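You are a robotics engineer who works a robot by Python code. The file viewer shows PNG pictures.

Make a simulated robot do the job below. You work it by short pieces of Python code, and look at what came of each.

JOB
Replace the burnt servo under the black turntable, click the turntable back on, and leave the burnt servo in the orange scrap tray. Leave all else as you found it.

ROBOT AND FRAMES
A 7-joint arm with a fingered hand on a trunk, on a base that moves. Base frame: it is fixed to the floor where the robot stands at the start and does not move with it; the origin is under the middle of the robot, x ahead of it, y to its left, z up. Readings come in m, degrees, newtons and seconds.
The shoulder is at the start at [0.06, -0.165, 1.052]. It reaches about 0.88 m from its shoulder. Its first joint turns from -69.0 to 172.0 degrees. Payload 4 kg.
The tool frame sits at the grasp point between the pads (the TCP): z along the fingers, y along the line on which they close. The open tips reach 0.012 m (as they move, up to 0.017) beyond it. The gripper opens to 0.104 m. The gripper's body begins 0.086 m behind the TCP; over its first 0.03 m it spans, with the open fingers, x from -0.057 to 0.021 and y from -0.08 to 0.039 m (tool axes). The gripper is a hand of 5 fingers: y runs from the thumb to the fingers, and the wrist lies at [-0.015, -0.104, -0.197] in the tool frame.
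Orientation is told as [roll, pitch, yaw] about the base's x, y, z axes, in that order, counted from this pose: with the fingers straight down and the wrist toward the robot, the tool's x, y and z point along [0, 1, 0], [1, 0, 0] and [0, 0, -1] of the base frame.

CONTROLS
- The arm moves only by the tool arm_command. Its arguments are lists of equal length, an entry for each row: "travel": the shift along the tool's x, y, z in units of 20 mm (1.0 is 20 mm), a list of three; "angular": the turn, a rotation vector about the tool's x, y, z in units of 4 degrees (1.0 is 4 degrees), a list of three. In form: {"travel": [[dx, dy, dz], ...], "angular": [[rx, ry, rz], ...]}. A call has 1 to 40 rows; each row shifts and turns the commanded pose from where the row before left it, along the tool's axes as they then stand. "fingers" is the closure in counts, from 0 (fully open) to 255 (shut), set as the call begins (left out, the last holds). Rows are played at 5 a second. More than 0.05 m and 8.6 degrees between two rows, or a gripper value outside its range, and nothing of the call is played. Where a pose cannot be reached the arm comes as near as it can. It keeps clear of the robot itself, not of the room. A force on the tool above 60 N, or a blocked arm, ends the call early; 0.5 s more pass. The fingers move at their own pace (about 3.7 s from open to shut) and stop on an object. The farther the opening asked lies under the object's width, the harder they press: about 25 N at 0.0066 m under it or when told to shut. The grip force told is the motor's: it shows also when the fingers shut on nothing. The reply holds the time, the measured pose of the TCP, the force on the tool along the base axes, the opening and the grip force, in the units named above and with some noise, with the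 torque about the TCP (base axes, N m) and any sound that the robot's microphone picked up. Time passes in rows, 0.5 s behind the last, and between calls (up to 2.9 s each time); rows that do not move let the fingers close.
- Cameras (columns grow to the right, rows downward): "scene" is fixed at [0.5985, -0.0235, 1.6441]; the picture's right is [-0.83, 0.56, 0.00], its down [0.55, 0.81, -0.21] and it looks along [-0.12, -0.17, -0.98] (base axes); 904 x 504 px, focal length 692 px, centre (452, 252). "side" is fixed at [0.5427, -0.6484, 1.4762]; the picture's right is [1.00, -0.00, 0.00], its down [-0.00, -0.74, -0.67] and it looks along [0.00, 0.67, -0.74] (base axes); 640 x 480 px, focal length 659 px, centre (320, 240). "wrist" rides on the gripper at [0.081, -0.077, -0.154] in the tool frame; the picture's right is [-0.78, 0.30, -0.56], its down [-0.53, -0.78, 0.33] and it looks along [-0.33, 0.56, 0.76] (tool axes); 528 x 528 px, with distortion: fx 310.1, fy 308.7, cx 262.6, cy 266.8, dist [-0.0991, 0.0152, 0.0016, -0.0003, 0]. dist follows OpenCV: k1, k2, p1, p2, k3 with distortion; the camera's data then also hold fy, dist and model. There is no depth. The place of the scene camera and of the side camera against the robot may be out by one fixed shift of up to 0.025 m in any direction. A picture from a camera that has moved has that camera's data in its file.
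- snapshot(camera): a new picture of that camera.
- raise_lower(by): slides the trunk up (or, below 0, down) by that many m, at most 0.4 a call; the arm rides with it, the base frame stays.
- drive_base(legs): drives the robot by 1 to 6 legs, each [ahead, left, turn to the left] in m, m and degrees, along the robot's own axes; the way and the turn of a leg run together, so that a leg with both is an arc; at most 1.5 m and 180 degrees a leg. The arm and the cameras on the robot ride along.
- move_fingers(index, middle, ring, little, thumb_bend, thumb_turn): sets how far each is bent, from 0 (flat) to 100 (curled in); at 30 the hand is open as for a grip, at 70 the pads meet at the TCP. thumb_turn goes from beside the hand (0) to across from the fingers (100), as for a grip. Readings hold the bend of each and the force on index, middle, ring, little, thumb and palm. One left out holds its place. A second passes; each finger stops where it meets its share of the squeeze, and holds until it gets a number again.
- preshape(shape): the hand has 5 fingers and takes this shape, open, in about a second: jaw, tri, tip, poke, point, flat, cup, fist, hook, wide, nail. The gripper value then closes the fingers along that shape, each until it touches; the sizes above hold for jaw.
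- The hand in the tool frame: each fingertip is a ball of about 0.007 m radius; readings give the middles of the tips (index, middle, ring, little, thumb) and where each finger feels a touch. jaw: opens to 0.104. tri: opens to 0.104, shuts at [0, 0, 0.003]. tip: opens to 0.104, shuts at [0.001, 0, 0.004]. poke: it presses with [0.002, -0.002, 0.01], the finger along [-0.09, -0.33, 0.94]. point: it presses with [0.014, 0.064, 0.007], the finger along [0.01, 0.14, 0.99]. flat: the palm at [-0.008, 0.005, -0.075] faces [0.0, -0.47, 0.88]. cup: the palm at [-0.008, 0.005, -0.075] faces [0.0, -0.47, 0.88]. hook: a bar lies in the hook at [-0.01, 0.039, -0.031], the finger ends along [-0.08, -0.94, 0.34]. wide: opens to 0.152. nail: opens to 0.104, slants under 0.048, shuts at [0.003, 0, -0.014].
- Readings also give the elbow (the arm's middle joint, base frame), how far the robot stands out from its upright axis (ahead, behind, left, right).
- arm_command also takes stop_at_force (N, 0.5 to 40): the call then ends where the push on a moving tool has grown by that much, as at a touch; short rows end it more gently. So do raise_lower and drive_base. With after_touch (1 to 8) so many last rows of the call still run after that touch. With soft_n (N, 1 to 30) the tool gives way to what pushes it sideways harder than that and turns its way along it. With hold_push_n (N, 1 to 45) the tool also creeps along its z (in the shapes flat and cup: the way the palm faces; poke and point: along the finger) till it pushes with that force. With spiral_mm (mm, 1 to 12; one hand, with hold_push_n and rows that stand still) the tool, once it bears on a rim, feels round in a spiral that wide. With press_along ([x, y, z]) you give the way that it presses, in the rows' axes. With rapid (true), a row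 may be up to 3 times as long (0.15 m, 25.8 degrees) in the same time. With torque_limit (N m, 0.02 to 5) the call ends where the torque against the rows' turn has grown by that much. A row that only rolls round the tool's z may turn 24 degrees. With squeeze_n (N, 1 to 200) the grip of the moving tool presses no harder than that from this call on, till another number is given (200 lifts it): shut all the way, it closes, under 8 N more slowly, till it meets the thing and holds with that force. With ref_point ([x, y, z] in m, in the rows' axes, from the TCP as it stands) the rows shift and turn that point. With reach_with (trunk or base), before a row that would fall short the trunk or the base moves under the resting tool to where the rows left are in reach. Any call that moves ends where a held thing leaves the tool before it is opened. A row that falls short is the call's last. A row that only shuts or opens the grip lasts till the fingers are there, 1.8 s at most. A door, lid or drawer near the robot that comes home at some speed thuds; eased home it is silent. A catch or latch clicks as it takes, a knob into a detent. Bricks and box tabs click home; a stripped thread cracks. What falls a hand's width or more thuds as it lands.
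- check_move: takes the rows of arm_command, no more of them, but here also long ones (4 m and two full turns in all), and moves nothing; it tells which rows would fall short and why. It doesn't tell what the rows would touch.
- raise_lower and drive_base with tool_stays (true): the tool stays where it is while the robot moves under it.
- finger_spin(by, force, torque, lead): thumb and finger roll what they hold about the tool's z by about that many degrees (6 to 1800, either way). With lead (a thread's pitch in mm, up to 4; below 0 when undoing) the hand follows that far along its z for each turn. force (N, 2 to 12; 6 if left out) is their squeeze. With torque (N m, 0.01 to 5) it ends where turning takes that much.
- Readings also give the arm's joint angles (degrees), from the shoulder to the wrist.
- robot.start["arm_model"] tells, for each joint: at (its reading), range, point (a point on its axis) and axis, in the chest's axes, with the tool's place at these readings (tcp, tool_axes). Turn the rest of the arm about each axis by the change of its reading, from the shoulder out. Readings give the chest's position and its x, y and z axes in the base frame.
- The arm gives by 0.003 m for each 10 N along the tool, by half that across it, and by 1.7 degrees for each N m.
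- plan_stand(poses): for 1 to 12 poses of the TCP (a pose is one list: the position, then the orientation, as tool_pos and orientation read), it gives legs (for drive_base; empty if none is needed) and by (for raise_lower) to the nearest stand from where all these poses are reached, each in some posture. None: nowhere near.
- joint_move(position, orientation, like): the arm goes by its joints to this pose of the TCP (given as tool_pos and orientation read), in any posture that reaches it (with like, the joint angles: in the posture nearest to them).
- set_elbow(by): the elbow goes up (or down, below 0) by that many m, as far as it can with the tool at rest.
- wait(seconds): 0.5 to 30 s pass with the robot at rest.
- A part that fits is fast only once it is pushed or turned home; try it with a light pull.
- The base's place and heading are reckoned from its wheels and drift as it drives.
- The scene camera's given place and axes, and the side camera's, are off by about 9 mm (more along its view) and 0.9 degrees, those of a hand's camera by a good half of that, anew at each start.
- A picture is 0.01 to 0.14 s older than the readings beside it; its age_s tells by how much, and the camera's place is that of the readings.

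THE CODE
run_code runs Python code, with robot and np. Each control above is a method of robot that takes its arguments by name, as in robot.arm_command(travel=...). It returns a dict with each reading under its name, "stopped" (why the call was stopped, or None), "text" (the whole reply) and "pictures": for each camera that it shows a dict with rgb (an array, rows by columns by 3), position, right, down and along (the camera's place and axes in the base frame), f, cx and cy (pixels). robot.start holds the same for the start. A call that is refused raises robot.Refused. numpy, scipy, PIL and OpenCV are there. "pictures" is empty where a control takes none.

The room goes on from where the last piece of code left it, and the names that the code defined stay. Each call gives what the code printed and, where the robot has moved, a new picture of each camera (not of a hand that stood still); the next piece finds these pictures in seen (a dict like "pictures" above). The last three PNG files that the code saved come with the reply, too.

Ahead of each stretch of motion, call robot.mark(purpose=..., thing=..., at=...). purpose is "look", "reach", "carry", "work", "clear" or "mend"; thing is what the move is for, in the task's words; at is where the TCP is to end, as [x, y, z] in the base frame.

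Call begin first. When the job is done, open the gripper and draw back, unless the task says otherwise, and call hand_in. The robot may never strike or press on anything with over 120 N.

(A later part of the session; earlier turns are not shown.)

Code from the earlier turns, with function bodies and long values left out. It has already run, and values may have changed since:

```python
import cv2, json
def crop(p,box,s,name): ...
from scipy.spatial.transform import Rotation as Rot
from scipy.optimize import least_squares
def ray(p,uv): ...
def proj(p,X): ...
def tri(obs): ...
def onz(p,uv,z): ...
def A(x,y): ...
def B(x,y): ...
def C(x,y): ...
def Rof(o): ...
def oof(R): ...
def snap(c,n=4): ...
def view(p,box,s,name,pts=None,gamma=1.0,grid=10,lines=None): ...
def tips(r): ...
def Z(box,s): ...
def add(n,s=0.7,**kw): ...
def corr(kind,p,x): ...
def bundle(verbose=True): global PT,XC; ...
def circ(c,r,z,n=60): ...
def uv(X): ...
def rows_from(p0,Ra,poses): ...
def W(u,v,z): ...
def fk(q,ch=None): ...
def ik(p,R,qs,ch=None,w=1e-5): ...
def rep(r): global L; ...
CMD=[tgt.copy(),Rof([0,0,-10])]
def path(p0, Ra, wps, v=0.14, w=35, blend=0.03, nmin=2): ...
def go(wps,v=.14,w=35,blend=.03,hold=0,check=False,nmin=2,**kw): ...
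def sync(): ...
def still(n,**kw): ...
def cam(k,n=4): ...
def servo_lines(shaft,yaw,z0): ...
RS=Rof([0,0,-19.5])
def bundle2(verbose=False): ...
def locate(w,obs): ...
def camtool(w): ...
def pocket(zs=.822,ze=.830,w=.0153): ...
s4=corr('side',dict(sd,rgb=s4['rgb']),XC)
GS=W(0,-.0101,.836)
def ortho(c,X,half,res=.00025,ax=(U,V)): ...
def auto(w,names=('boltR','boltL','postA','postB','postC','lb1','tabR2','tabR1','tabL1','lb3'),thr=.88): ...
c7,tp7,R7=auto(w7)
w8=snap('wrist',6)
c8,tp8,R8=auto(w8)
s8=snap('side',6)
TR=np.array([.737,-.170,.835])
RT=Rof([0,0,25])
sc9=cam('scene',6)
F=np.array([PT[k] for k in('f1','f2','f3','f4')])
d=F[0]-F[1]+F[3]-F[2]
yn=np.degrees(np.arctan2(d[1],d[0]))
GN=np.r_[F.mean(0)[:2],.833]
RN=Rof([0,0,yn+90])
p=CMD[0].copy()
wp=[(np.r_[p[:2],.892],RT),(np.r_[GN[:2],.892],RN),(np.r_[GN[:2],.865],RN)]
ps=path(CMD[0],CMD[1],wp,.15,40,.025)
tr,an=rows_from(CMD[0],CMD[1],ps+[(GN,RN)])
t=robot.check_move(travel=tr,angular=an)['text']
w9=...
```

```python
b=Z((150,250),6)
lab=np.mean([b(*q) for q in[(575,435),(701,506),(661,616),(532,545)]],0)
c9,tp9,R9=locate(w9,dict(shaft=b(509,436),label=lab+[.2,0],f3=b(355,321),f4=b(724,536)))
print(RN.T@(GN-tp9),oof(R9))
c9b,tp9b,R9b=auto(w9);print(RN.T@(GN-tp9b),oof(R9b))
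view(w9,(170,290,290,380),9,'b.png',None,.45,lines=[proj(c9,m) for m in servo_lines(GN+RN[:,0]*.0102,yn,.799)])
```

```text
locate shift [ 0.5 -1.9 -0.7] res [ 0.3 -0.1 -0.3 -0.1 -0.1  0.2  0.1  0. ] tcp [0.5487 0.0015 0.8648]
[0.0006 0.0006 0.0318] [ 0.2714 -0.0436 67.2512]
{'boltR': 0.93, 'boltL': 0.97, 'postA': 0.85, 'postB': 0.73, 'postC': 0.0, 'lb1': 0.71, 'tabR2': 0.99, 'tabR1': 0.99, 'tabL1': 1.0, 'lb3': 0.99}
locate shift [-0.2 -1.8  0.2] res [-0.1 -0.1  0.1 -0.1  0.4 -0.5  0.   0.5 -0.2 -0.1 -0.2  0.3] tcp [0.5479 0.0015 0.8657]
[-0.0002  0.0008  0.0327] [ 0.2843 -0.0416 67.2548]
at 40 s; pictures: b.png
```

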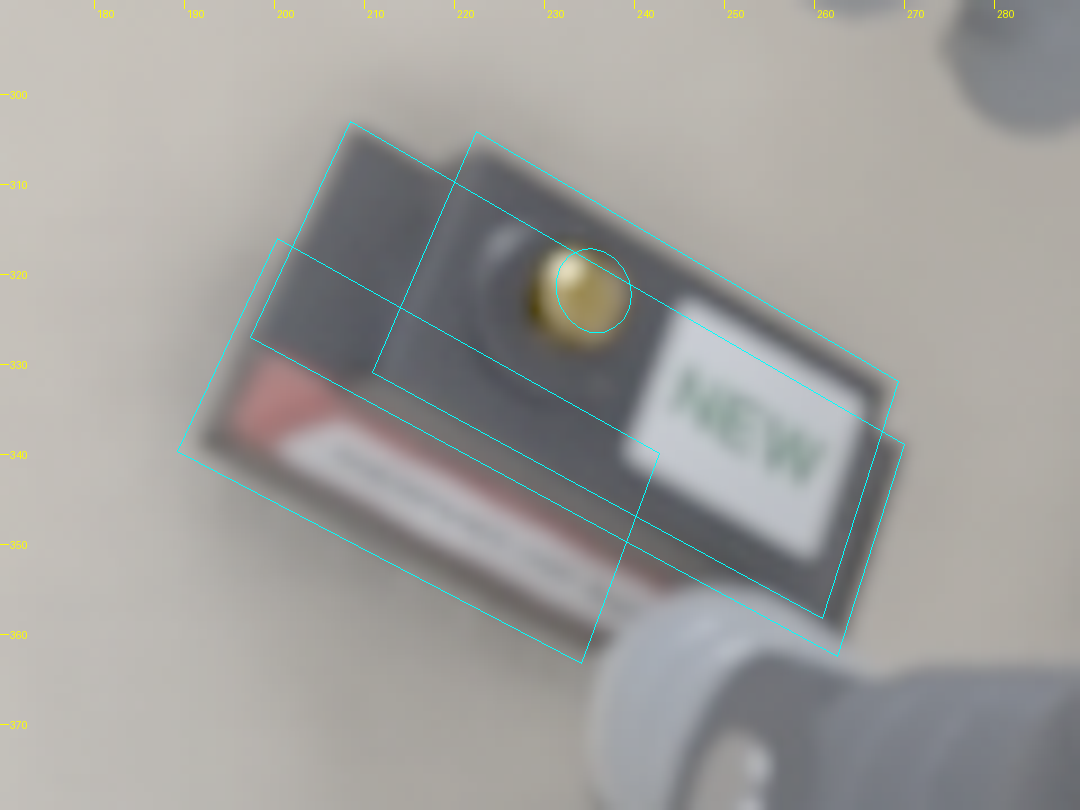

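```python
GN2=GN+RN[:,1]*.0013-[0,0,.0005]
robot.mark(purpose='reach',thing='new servo',at=GN2.tolist())
go([(GN2+[0,0,.016],RN),(GN2,RN)],v=.04,fingers=178)
still(6,fingers=255)
w10=snap('wrist',6);c10,tp10,R10=auto(w10)
view(w10,(160,250,330,400),6,'a.png',None,.45)
```

```text
t: 41.8 | tool_pos: [0.5495, 0.0023, 0.8348] | orientation: [0.3, 0.0, 67.1] | ft_force: [0.5, 0.1, 0.1] | torque: [-0.01, 0.01, 0.01] | gripper_width: 0.032 | finger_force: 0.0 | shape: tri | bend: [58.0, 58.0, 95.0, 96.0, 58.0, 100.0] | finger forces: [0.1, 0.0, 0.0, 0.0, 0.1, 0.0] | fingertips: [[0.0083, 0.0229, 0.0049], [-0.0094, 0.0228, 0.0042], [-0.0255, -0.0068, -0.0548], [-0.0378, -0.0077, -0.0617], [0.0002, -0.024, 0.0021]] | q [82.6, 38.3, -82.9, 97.6, 90.6, -56.8, -9.9] | chest [0.003, -0.003, 1.0494] | stopped None
   >> ["joints allow a turn about the tool's z of: [180.0, -150.0]"]
   rows 7 err mm [ 0.7 -1.1  2.3]
t: 44.0 | tool_pos: [0.5489, 0.0028, 0.8337] | orientation: [0.2, 0.0, 67.1] | ft_force: [-0.1, -0.6, 0.3] | mean force: [0.1, 0.0, 0.15] | torque: [-0.01, 0.03, 0.01] | gripper_width: 0.0154 | finger_force: 25.2 | shape: tri | bend: [64.0, 65.0, 100.0, 100.0, 64.0, 100.0] | finger forces: [11.3, 10.9, 0.0, 0.0, 22.0, 0.0] | fingertips: [[0.0079, 0.0156, 0.0051], [-0.0091, 0.0153, 0.0039], [-0.0252, -0.0063, -0.0644], [-0.0364, -0.0086, -0.0689], [0.0, -0.0137, 0.0013]] | touch: [[0.0085, 0.0114, 0.0028], [-0.0092, 0.0095, 0.0027], -, -, [-0.0004, -0.0089, 0.002]] | q [82.6, 38.2, -82.9, 97.4, 90.6, -56.7, -10.0] | chest [0.003, -0.003, 1.0494] | stopped None
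   >> ['mean force: [0.1, 0.0, 0.15]', 'touch: [[0.0085, 0.0114, 0.0028], [-0.0092, 0.0095, 0.0027], -, -, [-0.0004, -0.0089, 0.002]]', "joints allow a turn about the tool's z of: [180.0, -150.0]"]
{'boltR': 0.93, 'boltL': 0.96, 'postA': 0.78, 'postB': 0.63, 'postC': 0.0, 'lb1': 0.7, 'tabR2': 0.99, 'tabR1': 1.0, 'tabL1': 0.99, 'lb3': 0.85}
locate shift [ 1.2 -2.1  0.2] res [-0.3 -0.1  0.1  0.   0.4 -0.3  0.   0.6 -0.3 -0.2] tcp [0.5494 0.0023 0.8327]
at 44 s; pictures: scene, wrist, side, a.png
```

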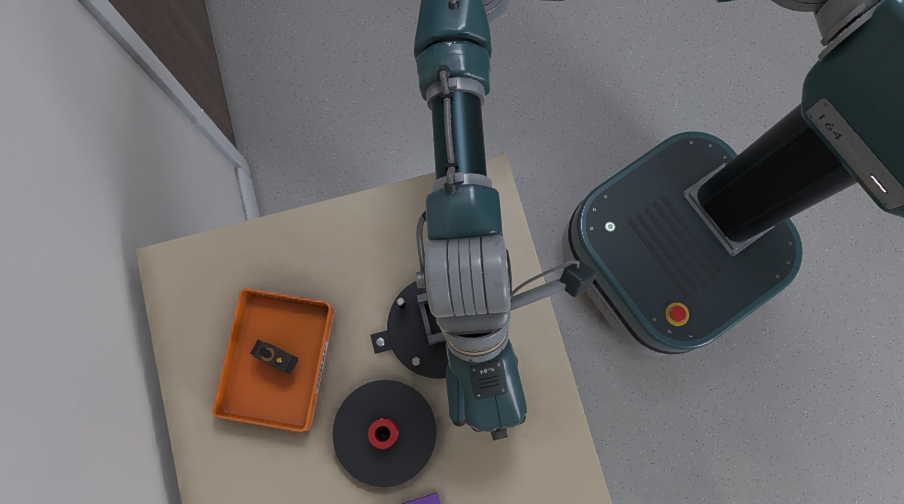

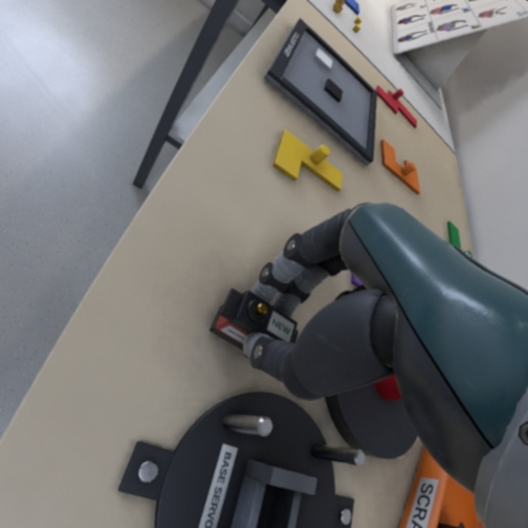

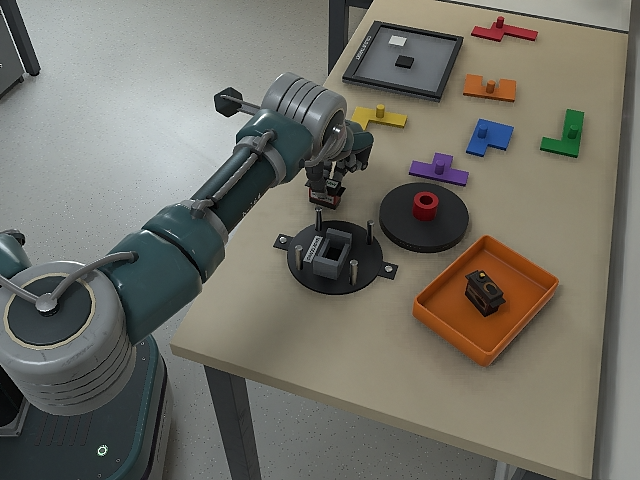

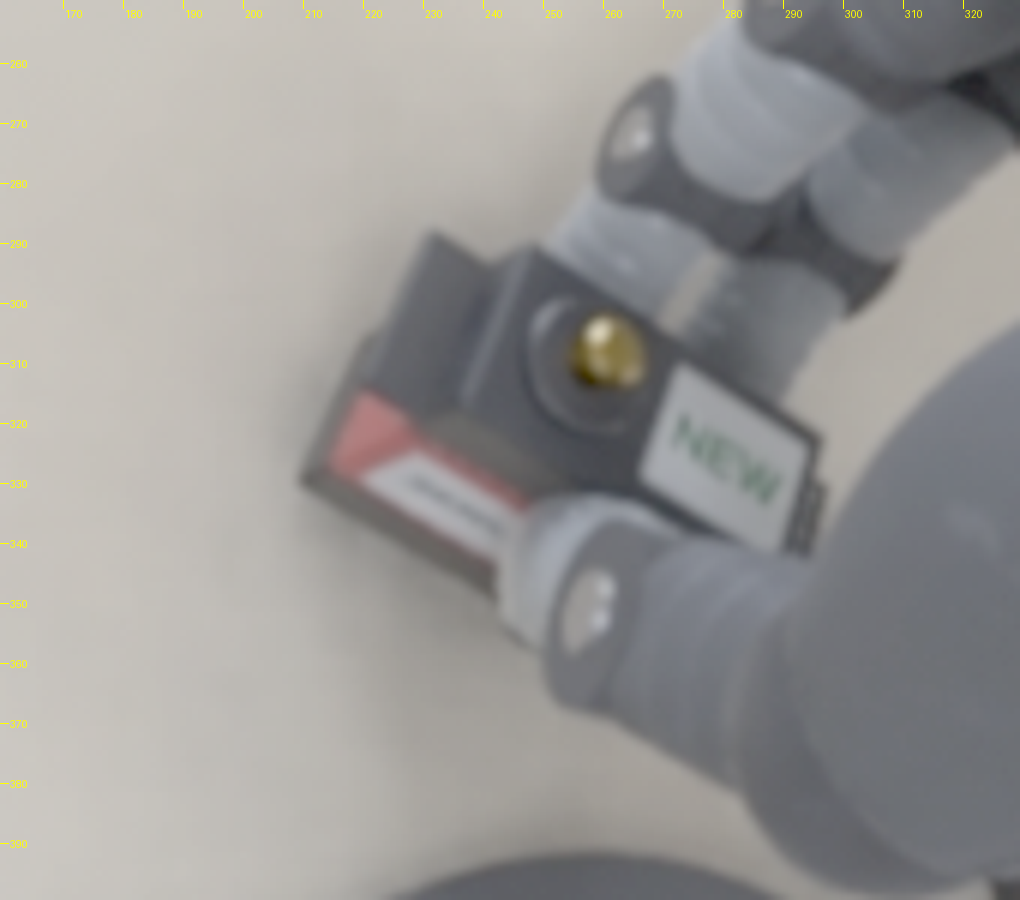

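```python
HV=W(-.0018,-.0105,.872)
wp=[(np.r_[GN2[:2],.865],RN),(np.r_[GN2[:2],.902],None),(np.r_[HV[:2],.902],None),(HV+[0,0,.01],RS),(HV,RS)]
ps=path(CMD[0],CMD[1],wp,.10,36,.02);tr,an=rows_from(CMD[0],CMD[1],ps+[(GS,RS)])
print(np.linalg.norm(an,axis=1).max()*4)
t=robot.check_move(travel=tr,angular=an)['text'];print(t)
if t.startswith('every'):
    robot.mark(purpose='carry',thing='new servo',at=W(-.0018,-.0105,.836).tolist())
    go(wp,v=.10,w=36,blend=.02,hold=3)
    w11=snap('wrist',8);c11,tp11,R11=auto(w11);print(uv(tp11),oof(R11));s11=snap('side',8);sc11=snap('scene',8)
    view(w11,(160,250,330,400),6,'a.png',None,.45)
    view(s11,(285,190,385,295),9,'b.png',None,.45)
```

```text
5.797763748022835
every row is in reach
fingertips at the last pose, as now bent (base frame): [[0.574, -0.104, 0.832], [0.569, -0.12, 0.832], [0.543, -0.128, 0.9], [0.538, -0.138, 0.905], [0.544, -0.102, 0.834]]
t: 48.5 | tool_pos: [0.5549, -0.1074, 0.8732] | orientation: [0.2, -0.2, -19.7] | ft_force: [-0.1, -0.1, -0.7] | mean force: [0.03, 0.05, -0.86] | torque: [0.01, -0.01, 0.01] | gripper_width: 0.0149 | finger_force: 24.9 | shape: tri | bend: [64.0, 64.0, 100.0, 100.0, 64.0, 100.0] | finger forces: [10.4, 11.5, 0.0, 0.0, 22.0, 0.0] | fingertips: [[0.0079, 0.0147, 0.0031], [-0.0078, 0.0148, 0.0037], [-0.0248, -0.0037, -0.0658], [-0.0372, -0.0049, -0.0709], [0.0, -0.0137, 0.0013]] | touch: [[0.0084, 0.0107, 0.0046], [-0.0076, 0.0106, 0.0034], -, -, [-0.0005, -0.0097, 0.0028]] | q [91.5, 42.4, -89.2, 113.2, 54.5, -91.3, 89.6] | chest [0.0028, -0.0042, 1.0565] | stopped None
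   >> ['mean force: [0.03, 0.05, -0.86]', 'touch: [[0.0084, 0.0107, 0.0046], [-0.0076, 0.0106, 0.0034], -, -, [-0.0005, -0.0097, 0.0028]]', "joints allow a turn about the tool's z of: [100.0, -230.0]"]
   rows 22 err mm [-1.3 -1.2  1.2]
{'boltR': 0.99, 'boltL': 0.98, 'postA': 0.99, 'postB': 0.98, 'postC': 0.81, 'lb1': 0.99, 'tabR2': 1.0, 'tabR1': 1.0, 'tabL1': 1.0, 'lb3': 1.0}
locate shift [0.1 1.  0.2] res [-0.1  0.1  0.1 -0.2 -0.1 -0.1  0.   0.1  0.2  0.2 -0.1 -0.2  0.   0.  -0.1  0.  -0.   0.1] tcp [ 0.5548 -0.1068  0.8731]
[-0.0029 -0.0115  0.8731] [  0.1084  -0.2152 -19.5456]
at 49 s; pictures: scene, wrist, side, a.png, b.png
```

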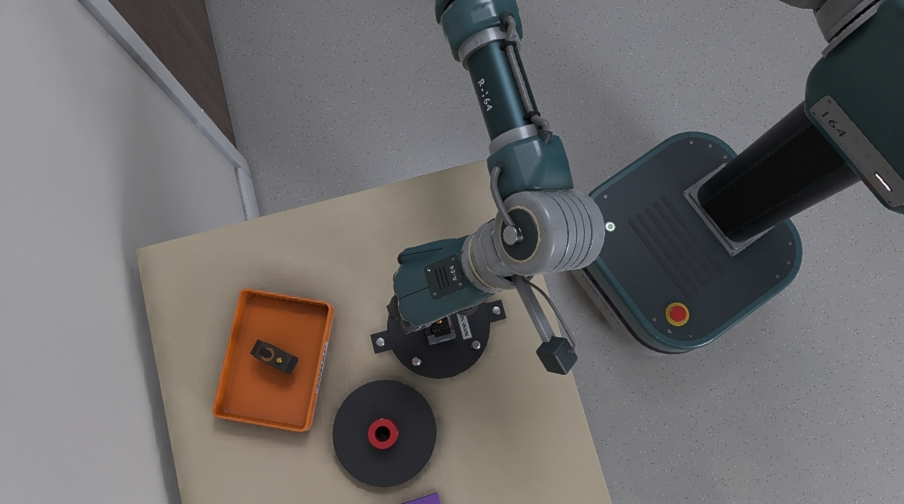

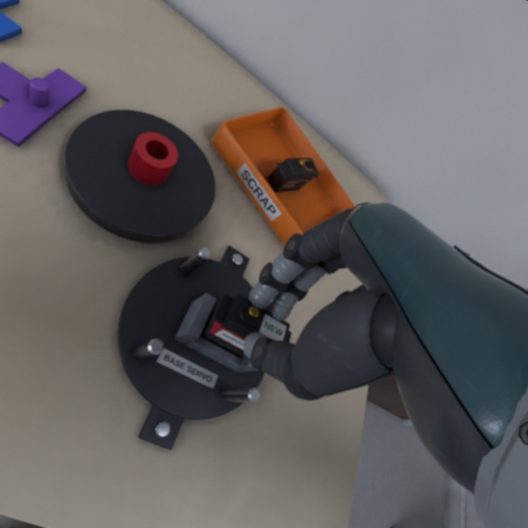

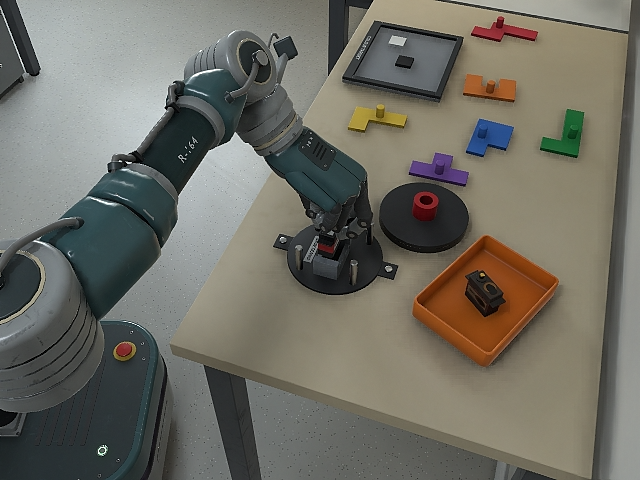

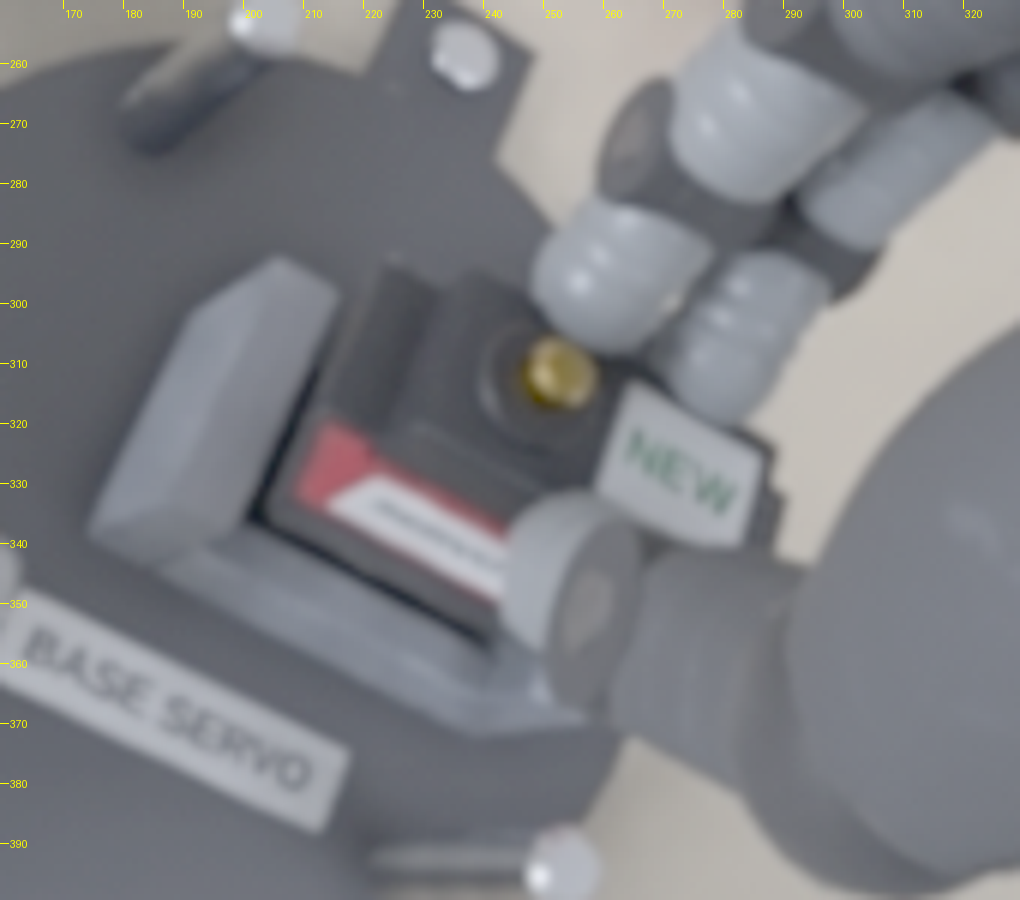

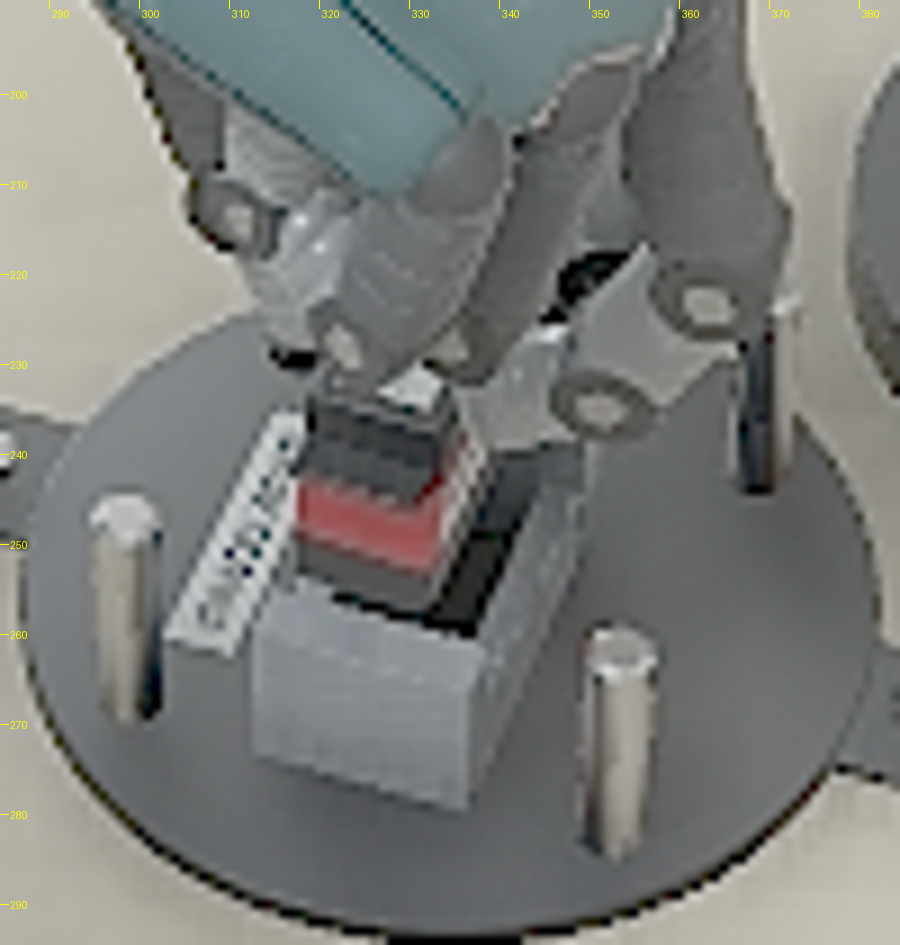

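```python
view(w11,(190,280,300,370),11,'a.png',None,.4)
view(s11,(305,222,355,270),20,'b.png',None,.45)
view(w9,(180,290,290,380),11,'c.png',None,.4)
```

```text
at 49 s; pictures: a.png, b.png, c.png
```

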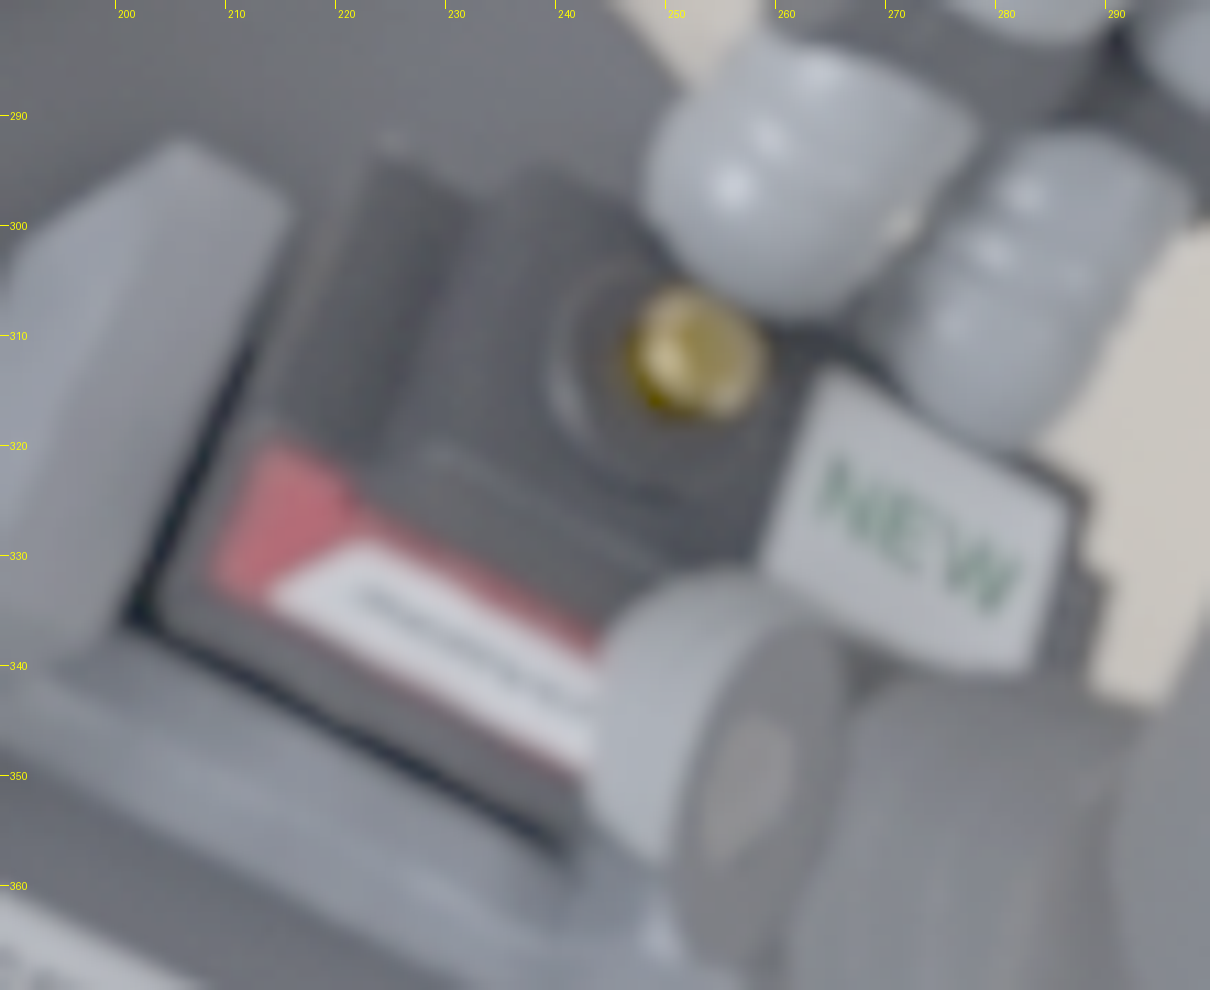

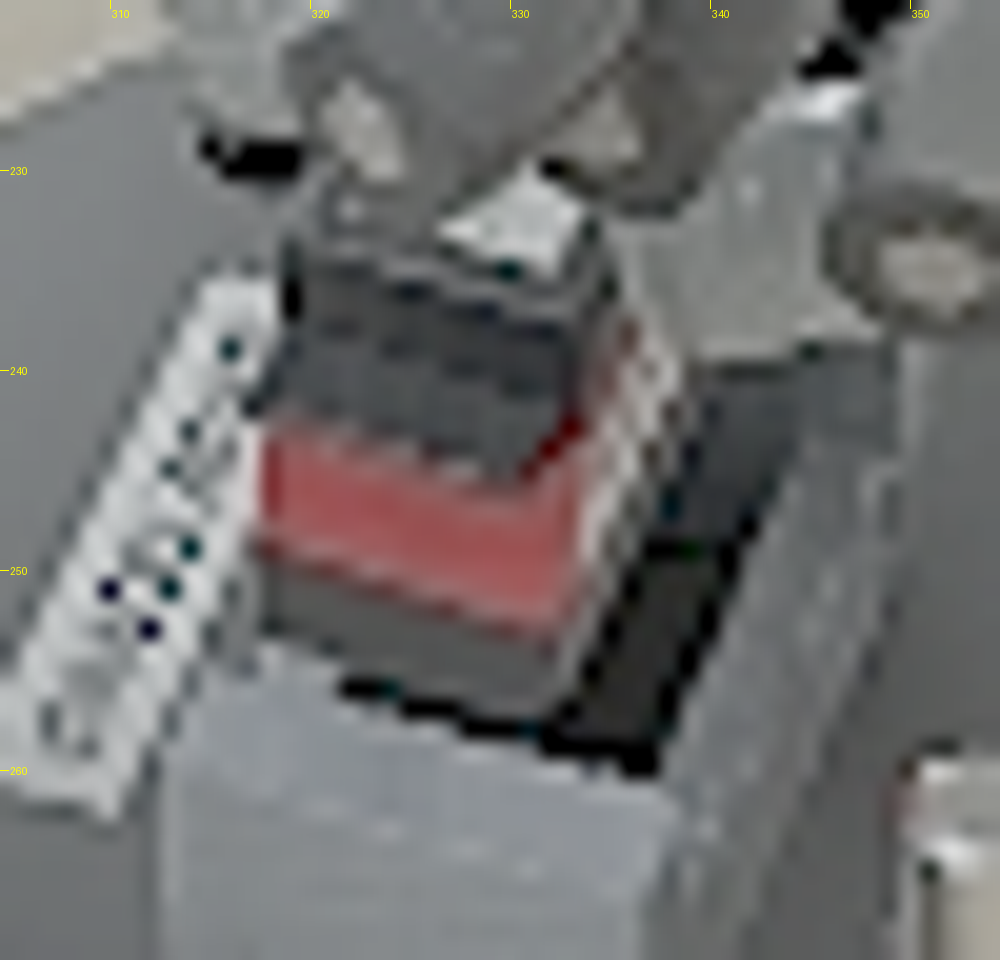

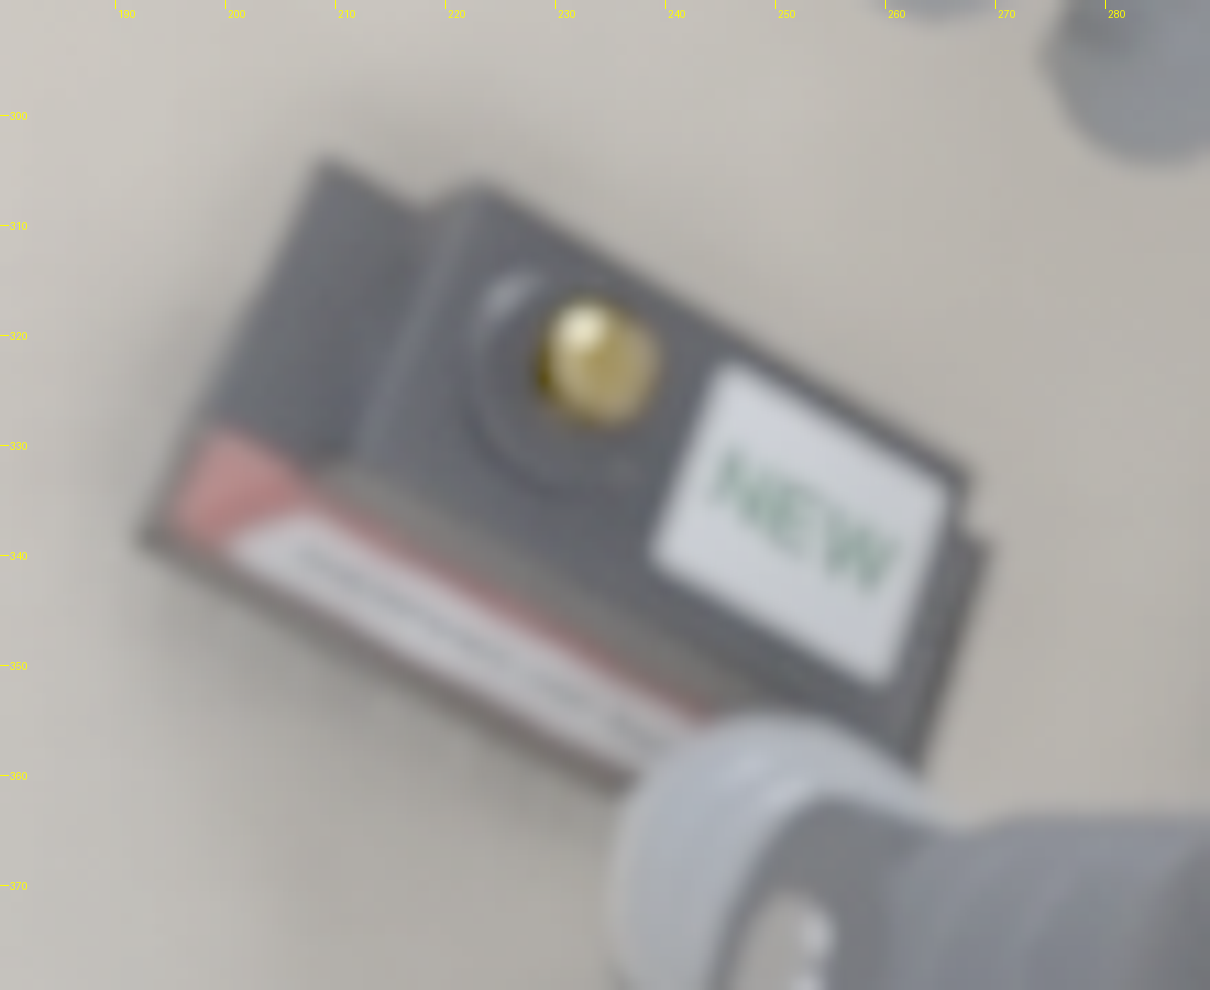

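```python
view(sc11,(415,305,465,350),20,'a.png',None,.4)
view(s4,(298,170,348,215),20,'b.png',None,.45)
view(w10,(195,275,305,365),11,'c.png',None,.4)
```

```text
at 49 s; pictures: a.png, b.png, c.png
```

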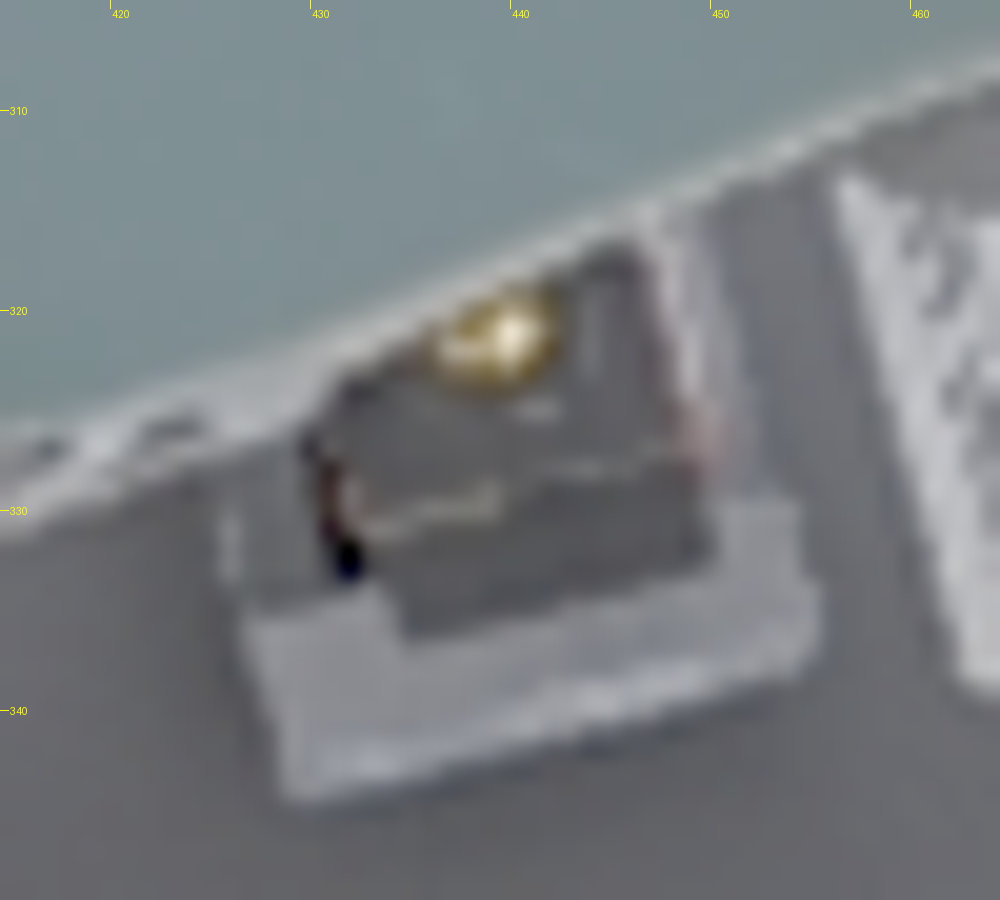

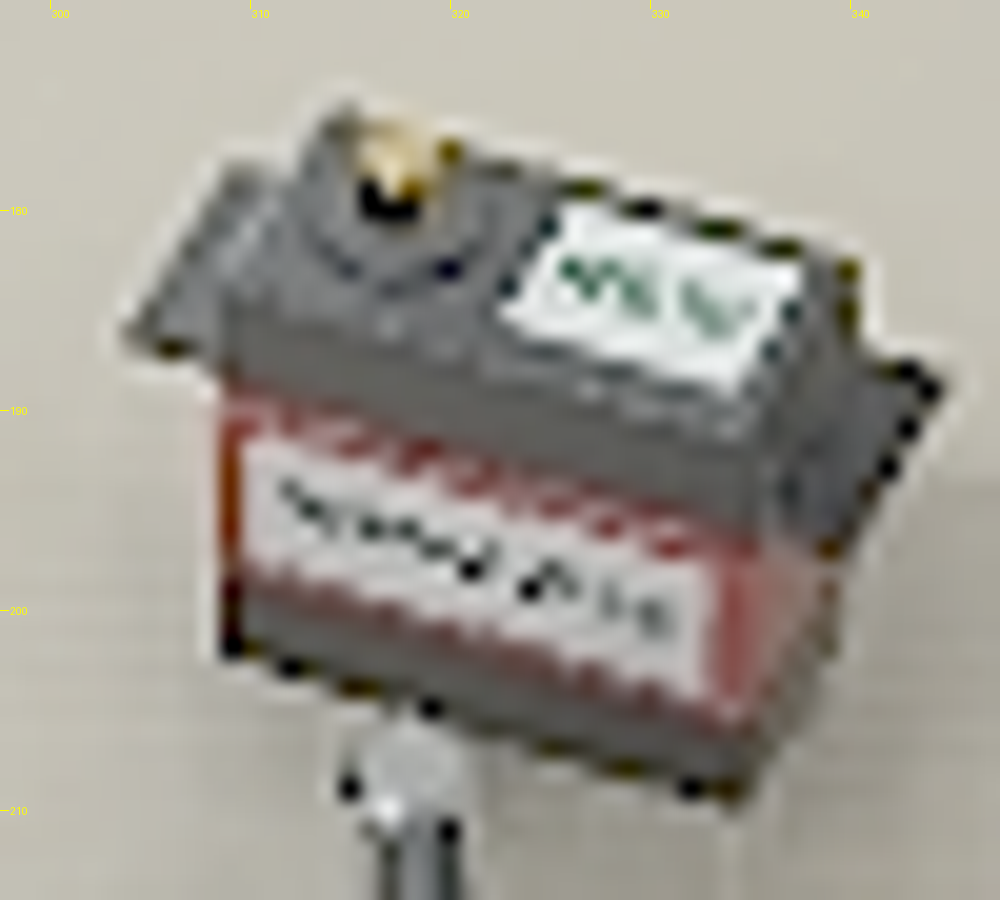

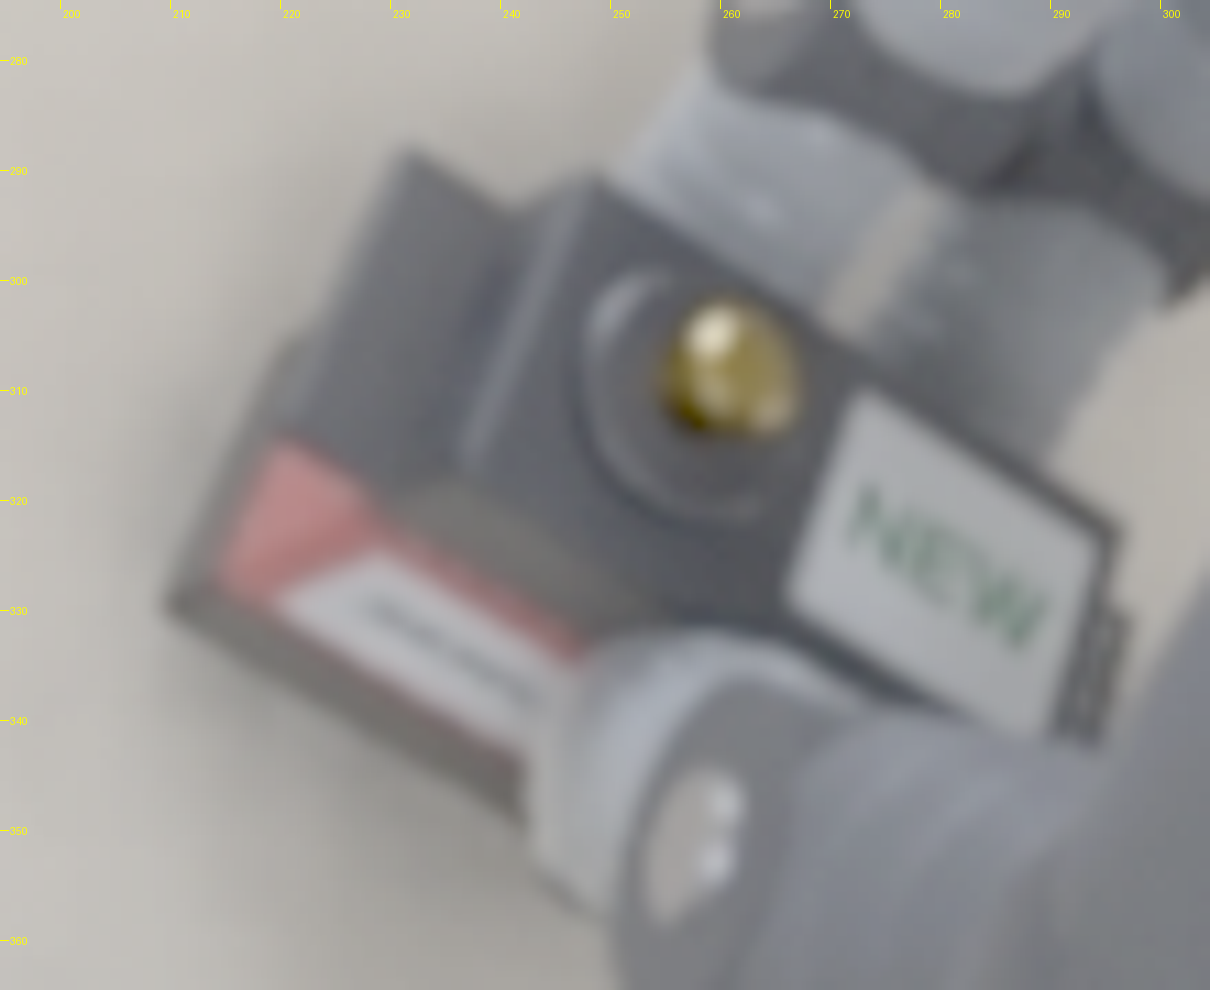

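```python
O9=np.r_[GN[:2],.8368]
def onplane(c,q,ax,val,O=O9,R=RN):
    o,d=ray(c,q);o=R.T@(o-O);d=R.T@d;return o+d*(val-o[ax])/d[ax]
n9=Z((180,290),11);n11=Z((190,280),11);n10=Z((195,275),11);d11=Z((305,222),20);d4=Z((298,170),20);e11=Z((415,305),20)
M={}
M['shaft']=onplane(c9,n9(603,362),2,-.0073)
M['l1']=onplane(c9,n9(724,355),2,0);M['l2']=onplane(c9,n9(955,488),2,0);M['l3']=onplane(c9,n9(884,690),2,0);M['l4']=onplane(c9,n9(645,560),2,0)
M['f3']=onplane(c9,n9(322,148),2,.0082);M['f4']=onplane(c9,n9(998,541),2,.0082)
M['s1']=onplane(c9,n9(305,512),1,-.0098);M['s2']=onplane(c9,n9(222,548),1,-.0098);M['r1']=onplane(c9,n9(168,520),1,-.0096);M['b1']=onplane(c9,n9(128,542),1,-.0096)
M['tc']=onplane(c9,n9(976,470),2,.0003)
for k in M: print(k,M[k]*1000)
for nm,q in dict(b_far=(742,812),r_far=(742,738),b_near=(218,655),r_near=(218,585),s_t=(242,425),s_b=(240,560),l3=(738,395)).items(): print(nm,onplane(s4,d4(*q),*((1,-.0097) if nm!='l3' else (2,0)))*1000)
def fit(obs,O,R):
    def f(e):
        Q=R@Rot.from_rotvec(e[3:]).as_matrix()
        return np.concatenate([(proj(c,O+R@e[:3]+Q@(M[k] if isinstance(k,str) else np.array(k)))-q)/s for c,k,q,s in obs])
    r=least_squares(f,np.zeros(6),x_scale=.01);sg=np.sqrt(np.diag(np.linalg.inv(r.jac.T@r.jac)))
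    print('shift mm',np.round(r.x[:3]*1000,1),'rot',np.round(np.degrees(r.x[3:]),1),'sig',np.round(sg[:3]*1000,1),np.round(np.degrees(sg[3:]),1),'\n res',np.round(r.fun,1))
    return O+R@r.x[:3],R@Rot.from_rotvec(r.x[3:]).as_matrix()
o10=[(c10,k,n10(*q),.4) for k,q in dict(shaft=(740,367),l1=(860,382),l2=(1102,543),l4=(780,603),f3=(405,140),f4=(1135,615),s1=(382,552),s2=(268,600),r1=(215,578),b1=(158,608),tc=(1128,523)).items()]
O10,Q10=fit(o10,O9,RN)
cs11=corr('side',s11,XC);ce11=corr('scene',sc11,XC)
o11=[(c11,k,n11(*q),.4) for k,q in dict(shaft=(705,353),l1=(824,360),l2=(1075,505),l4=(755,572),f3=(382,148),f4=(1113,578),s1=(370,536),s2=(260,597),r1=(205,578),b1=(148,610),tc=(1094,488)).items()]
OP=W(0,-.0101,.8403)
O11,Q11=fit(o11,OP,RS)
print('in hand',R10.T@(O10-tp10),R11.T@(O11-tp11))
```

```text
shaft [10.4323 -0.3829 -7.3   ]
l1 [0.2025 7.24   0.    ]
l2 [-18.021    7.3452   0.    ]
l3 [-17.69    -6.7425   0.    ]
l4 [ 0.3394 -6.8442  0.    ]
f3 [26.6212  9.3486  8.2   ]
f4 [-26.8219   9.3949   8.2   ]
s1 [16.8038 -9.8    12.6932]
s2 [16.4676 -9.8    26.2962]
r1 [20.2376 -9.6    27.0903]
b1 [19.7873 -9.6    35.0589]
tc [-19.2285   9.3079   0.3   ]
b_far [-19.7903  -9.7     36.1703]
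r_far [-19.6149  -9.7     28.9606]
b_near [19.6169 -9.7    36.3664]
r_near [19.5631 -9.7    29.468 ]
s_t [17.6473 -9.7    13.3039]
s_b [17.8806 -9.7    26.3764]
l3 [-17.347   -6.5319   0.    ]
shift mm [ 0.6  2.  -0.6] rot [ 1.9 -0.   1.6] sig [0.3 0.3 0.6] [0.4 0.4 0.3] 
 res [ 0.6 -0.  -0.9 -0.3  0.7 -0.2 -0.5  0.3 -0.3 -0.   0.1  0.1  0.4 -0.2  1.   1.5 -0.7 -1.  -0.  -0.4 -0.5  0.2]
shift mm [  0.6  -1.9 -30.2] rot [ 3.7 -1.1  0.1] sig [0.3 0.3 0.6] [0.5 0.4 0.3] 
 res [ 1.  -1.3 -0.1 -0.4 -0.3  0.4 -0.2  1.3 -1.7 -1.5 -0.9  0.2 -0.2  1.4  1.1  1.3 -0.1 -1.2  1.3 -0.5 -0.   0.1]
in hand [ 0.0016  0.0015 -0.0047] [0.002  0.001  0.0025]
at 49 s; pictures: none, as the robot has not moved
```

```python
mm=lambda *a:tuple(np.array(a)/1000)
ex=[(cs11,mm(-19.8,-9.7,36.3),d11(255,637),.6),(cs11,mm(-19.8,9.7,36.3),d11(548,720),.5),(cs11,mm(-19.7,-9.7,29),d11(258,548),.5),(cs11,mm(-19.7,9.7,29),d11(552,643),.5),(cs11,mm(-26.8,-9.2,8.2),d11(238,403),.6),(cs11,'l2',d11(552,280),.5),
(ce11,mm(26.7,9.3,8.2),e11(403,647),.35),(ce11,mm(26.7,-9.3,8.2),e11(722,567),.35),(ce11,'shaft',e11(487,335),.6)]
O11,Q11=fit(o11+ex,OP,RS)
print('bottom',uv(O11+Q11@[0,0,.0365]),'top',uv(O11))
wn=snap('wrist',6)
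g=lambda w,b:(w['rgb'][b[1]:b[3],b[0]:b[2]].mean(2)).astype(np.float32)
print(cv2.phaseCorrelate(g(w11,(205,300,290,345)),g(wn,(205,300,290,345))))
def box(O,Q):
    rect=lambda l,w,z:np.array([O+Q@[i*l,j*w,z] for i,j in((1,1),(1,-1),(-1,-1),(-1,1),(1,1))])
    return [rect(.0198,.0097,0),rect(.0268,.0093,.0082),rect(.0198,.0097,.0363)]
hole=lambda z:np.array([W(i*.0103,-.0101+j*.0204,z) for i,j in((1,1),(1,-1),(-1,-1),(-1,1),(1,1))])
view(wn,(190,280,300,370),10,'a.png',None,.4,lines=[proj(c11,m) for m in box(O11,Q11)+[hole(.830)]])
view(s11,(305,222,355,270),18,'b.png',None,.45,lines=[proj(cs11,m) for m in box(O11,Q11)+[hole(.830)]])
view(w8,(170,280,300,385),9,'c.png',None,.4,lines=[proj(c8,m) for m in box(OP+(tp8-tp7),RS)+[hole(.830),hole(.8215)]])
```

```text
shift mm [  0.3  -1.6 -29.6] rot [ 3.4 -1.5  0.3] sig [0.1 0.1 0.2] [0.4 0.4 0.2] 
 res [ 0.3 -1.3 -0.3 -0.3 -0.5  0.5 -0.7  1.2 -1.5 -1.4 -0.8  0.2 -0.2  1.1  1.6  0.9  0.4 -1.6  2.1 -0.9 -0.2  0.2 -0.9 -1.  -0.8  0.  -0.5 -0.1 -0.1 -0.1  0.5
  0.1  1.2  1.4  0.9  0.7  1.2 -0.2 -0.2 -2.3]
bottom [-0.0038 -0.0107  0.8335] top [-0.0016 -0.0098  0.8699]
((-0.006660624531164672, 0.5164312178718831), 1.0091064638856015)
at 49 s; pictures: a.png, b.png, c.png
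```

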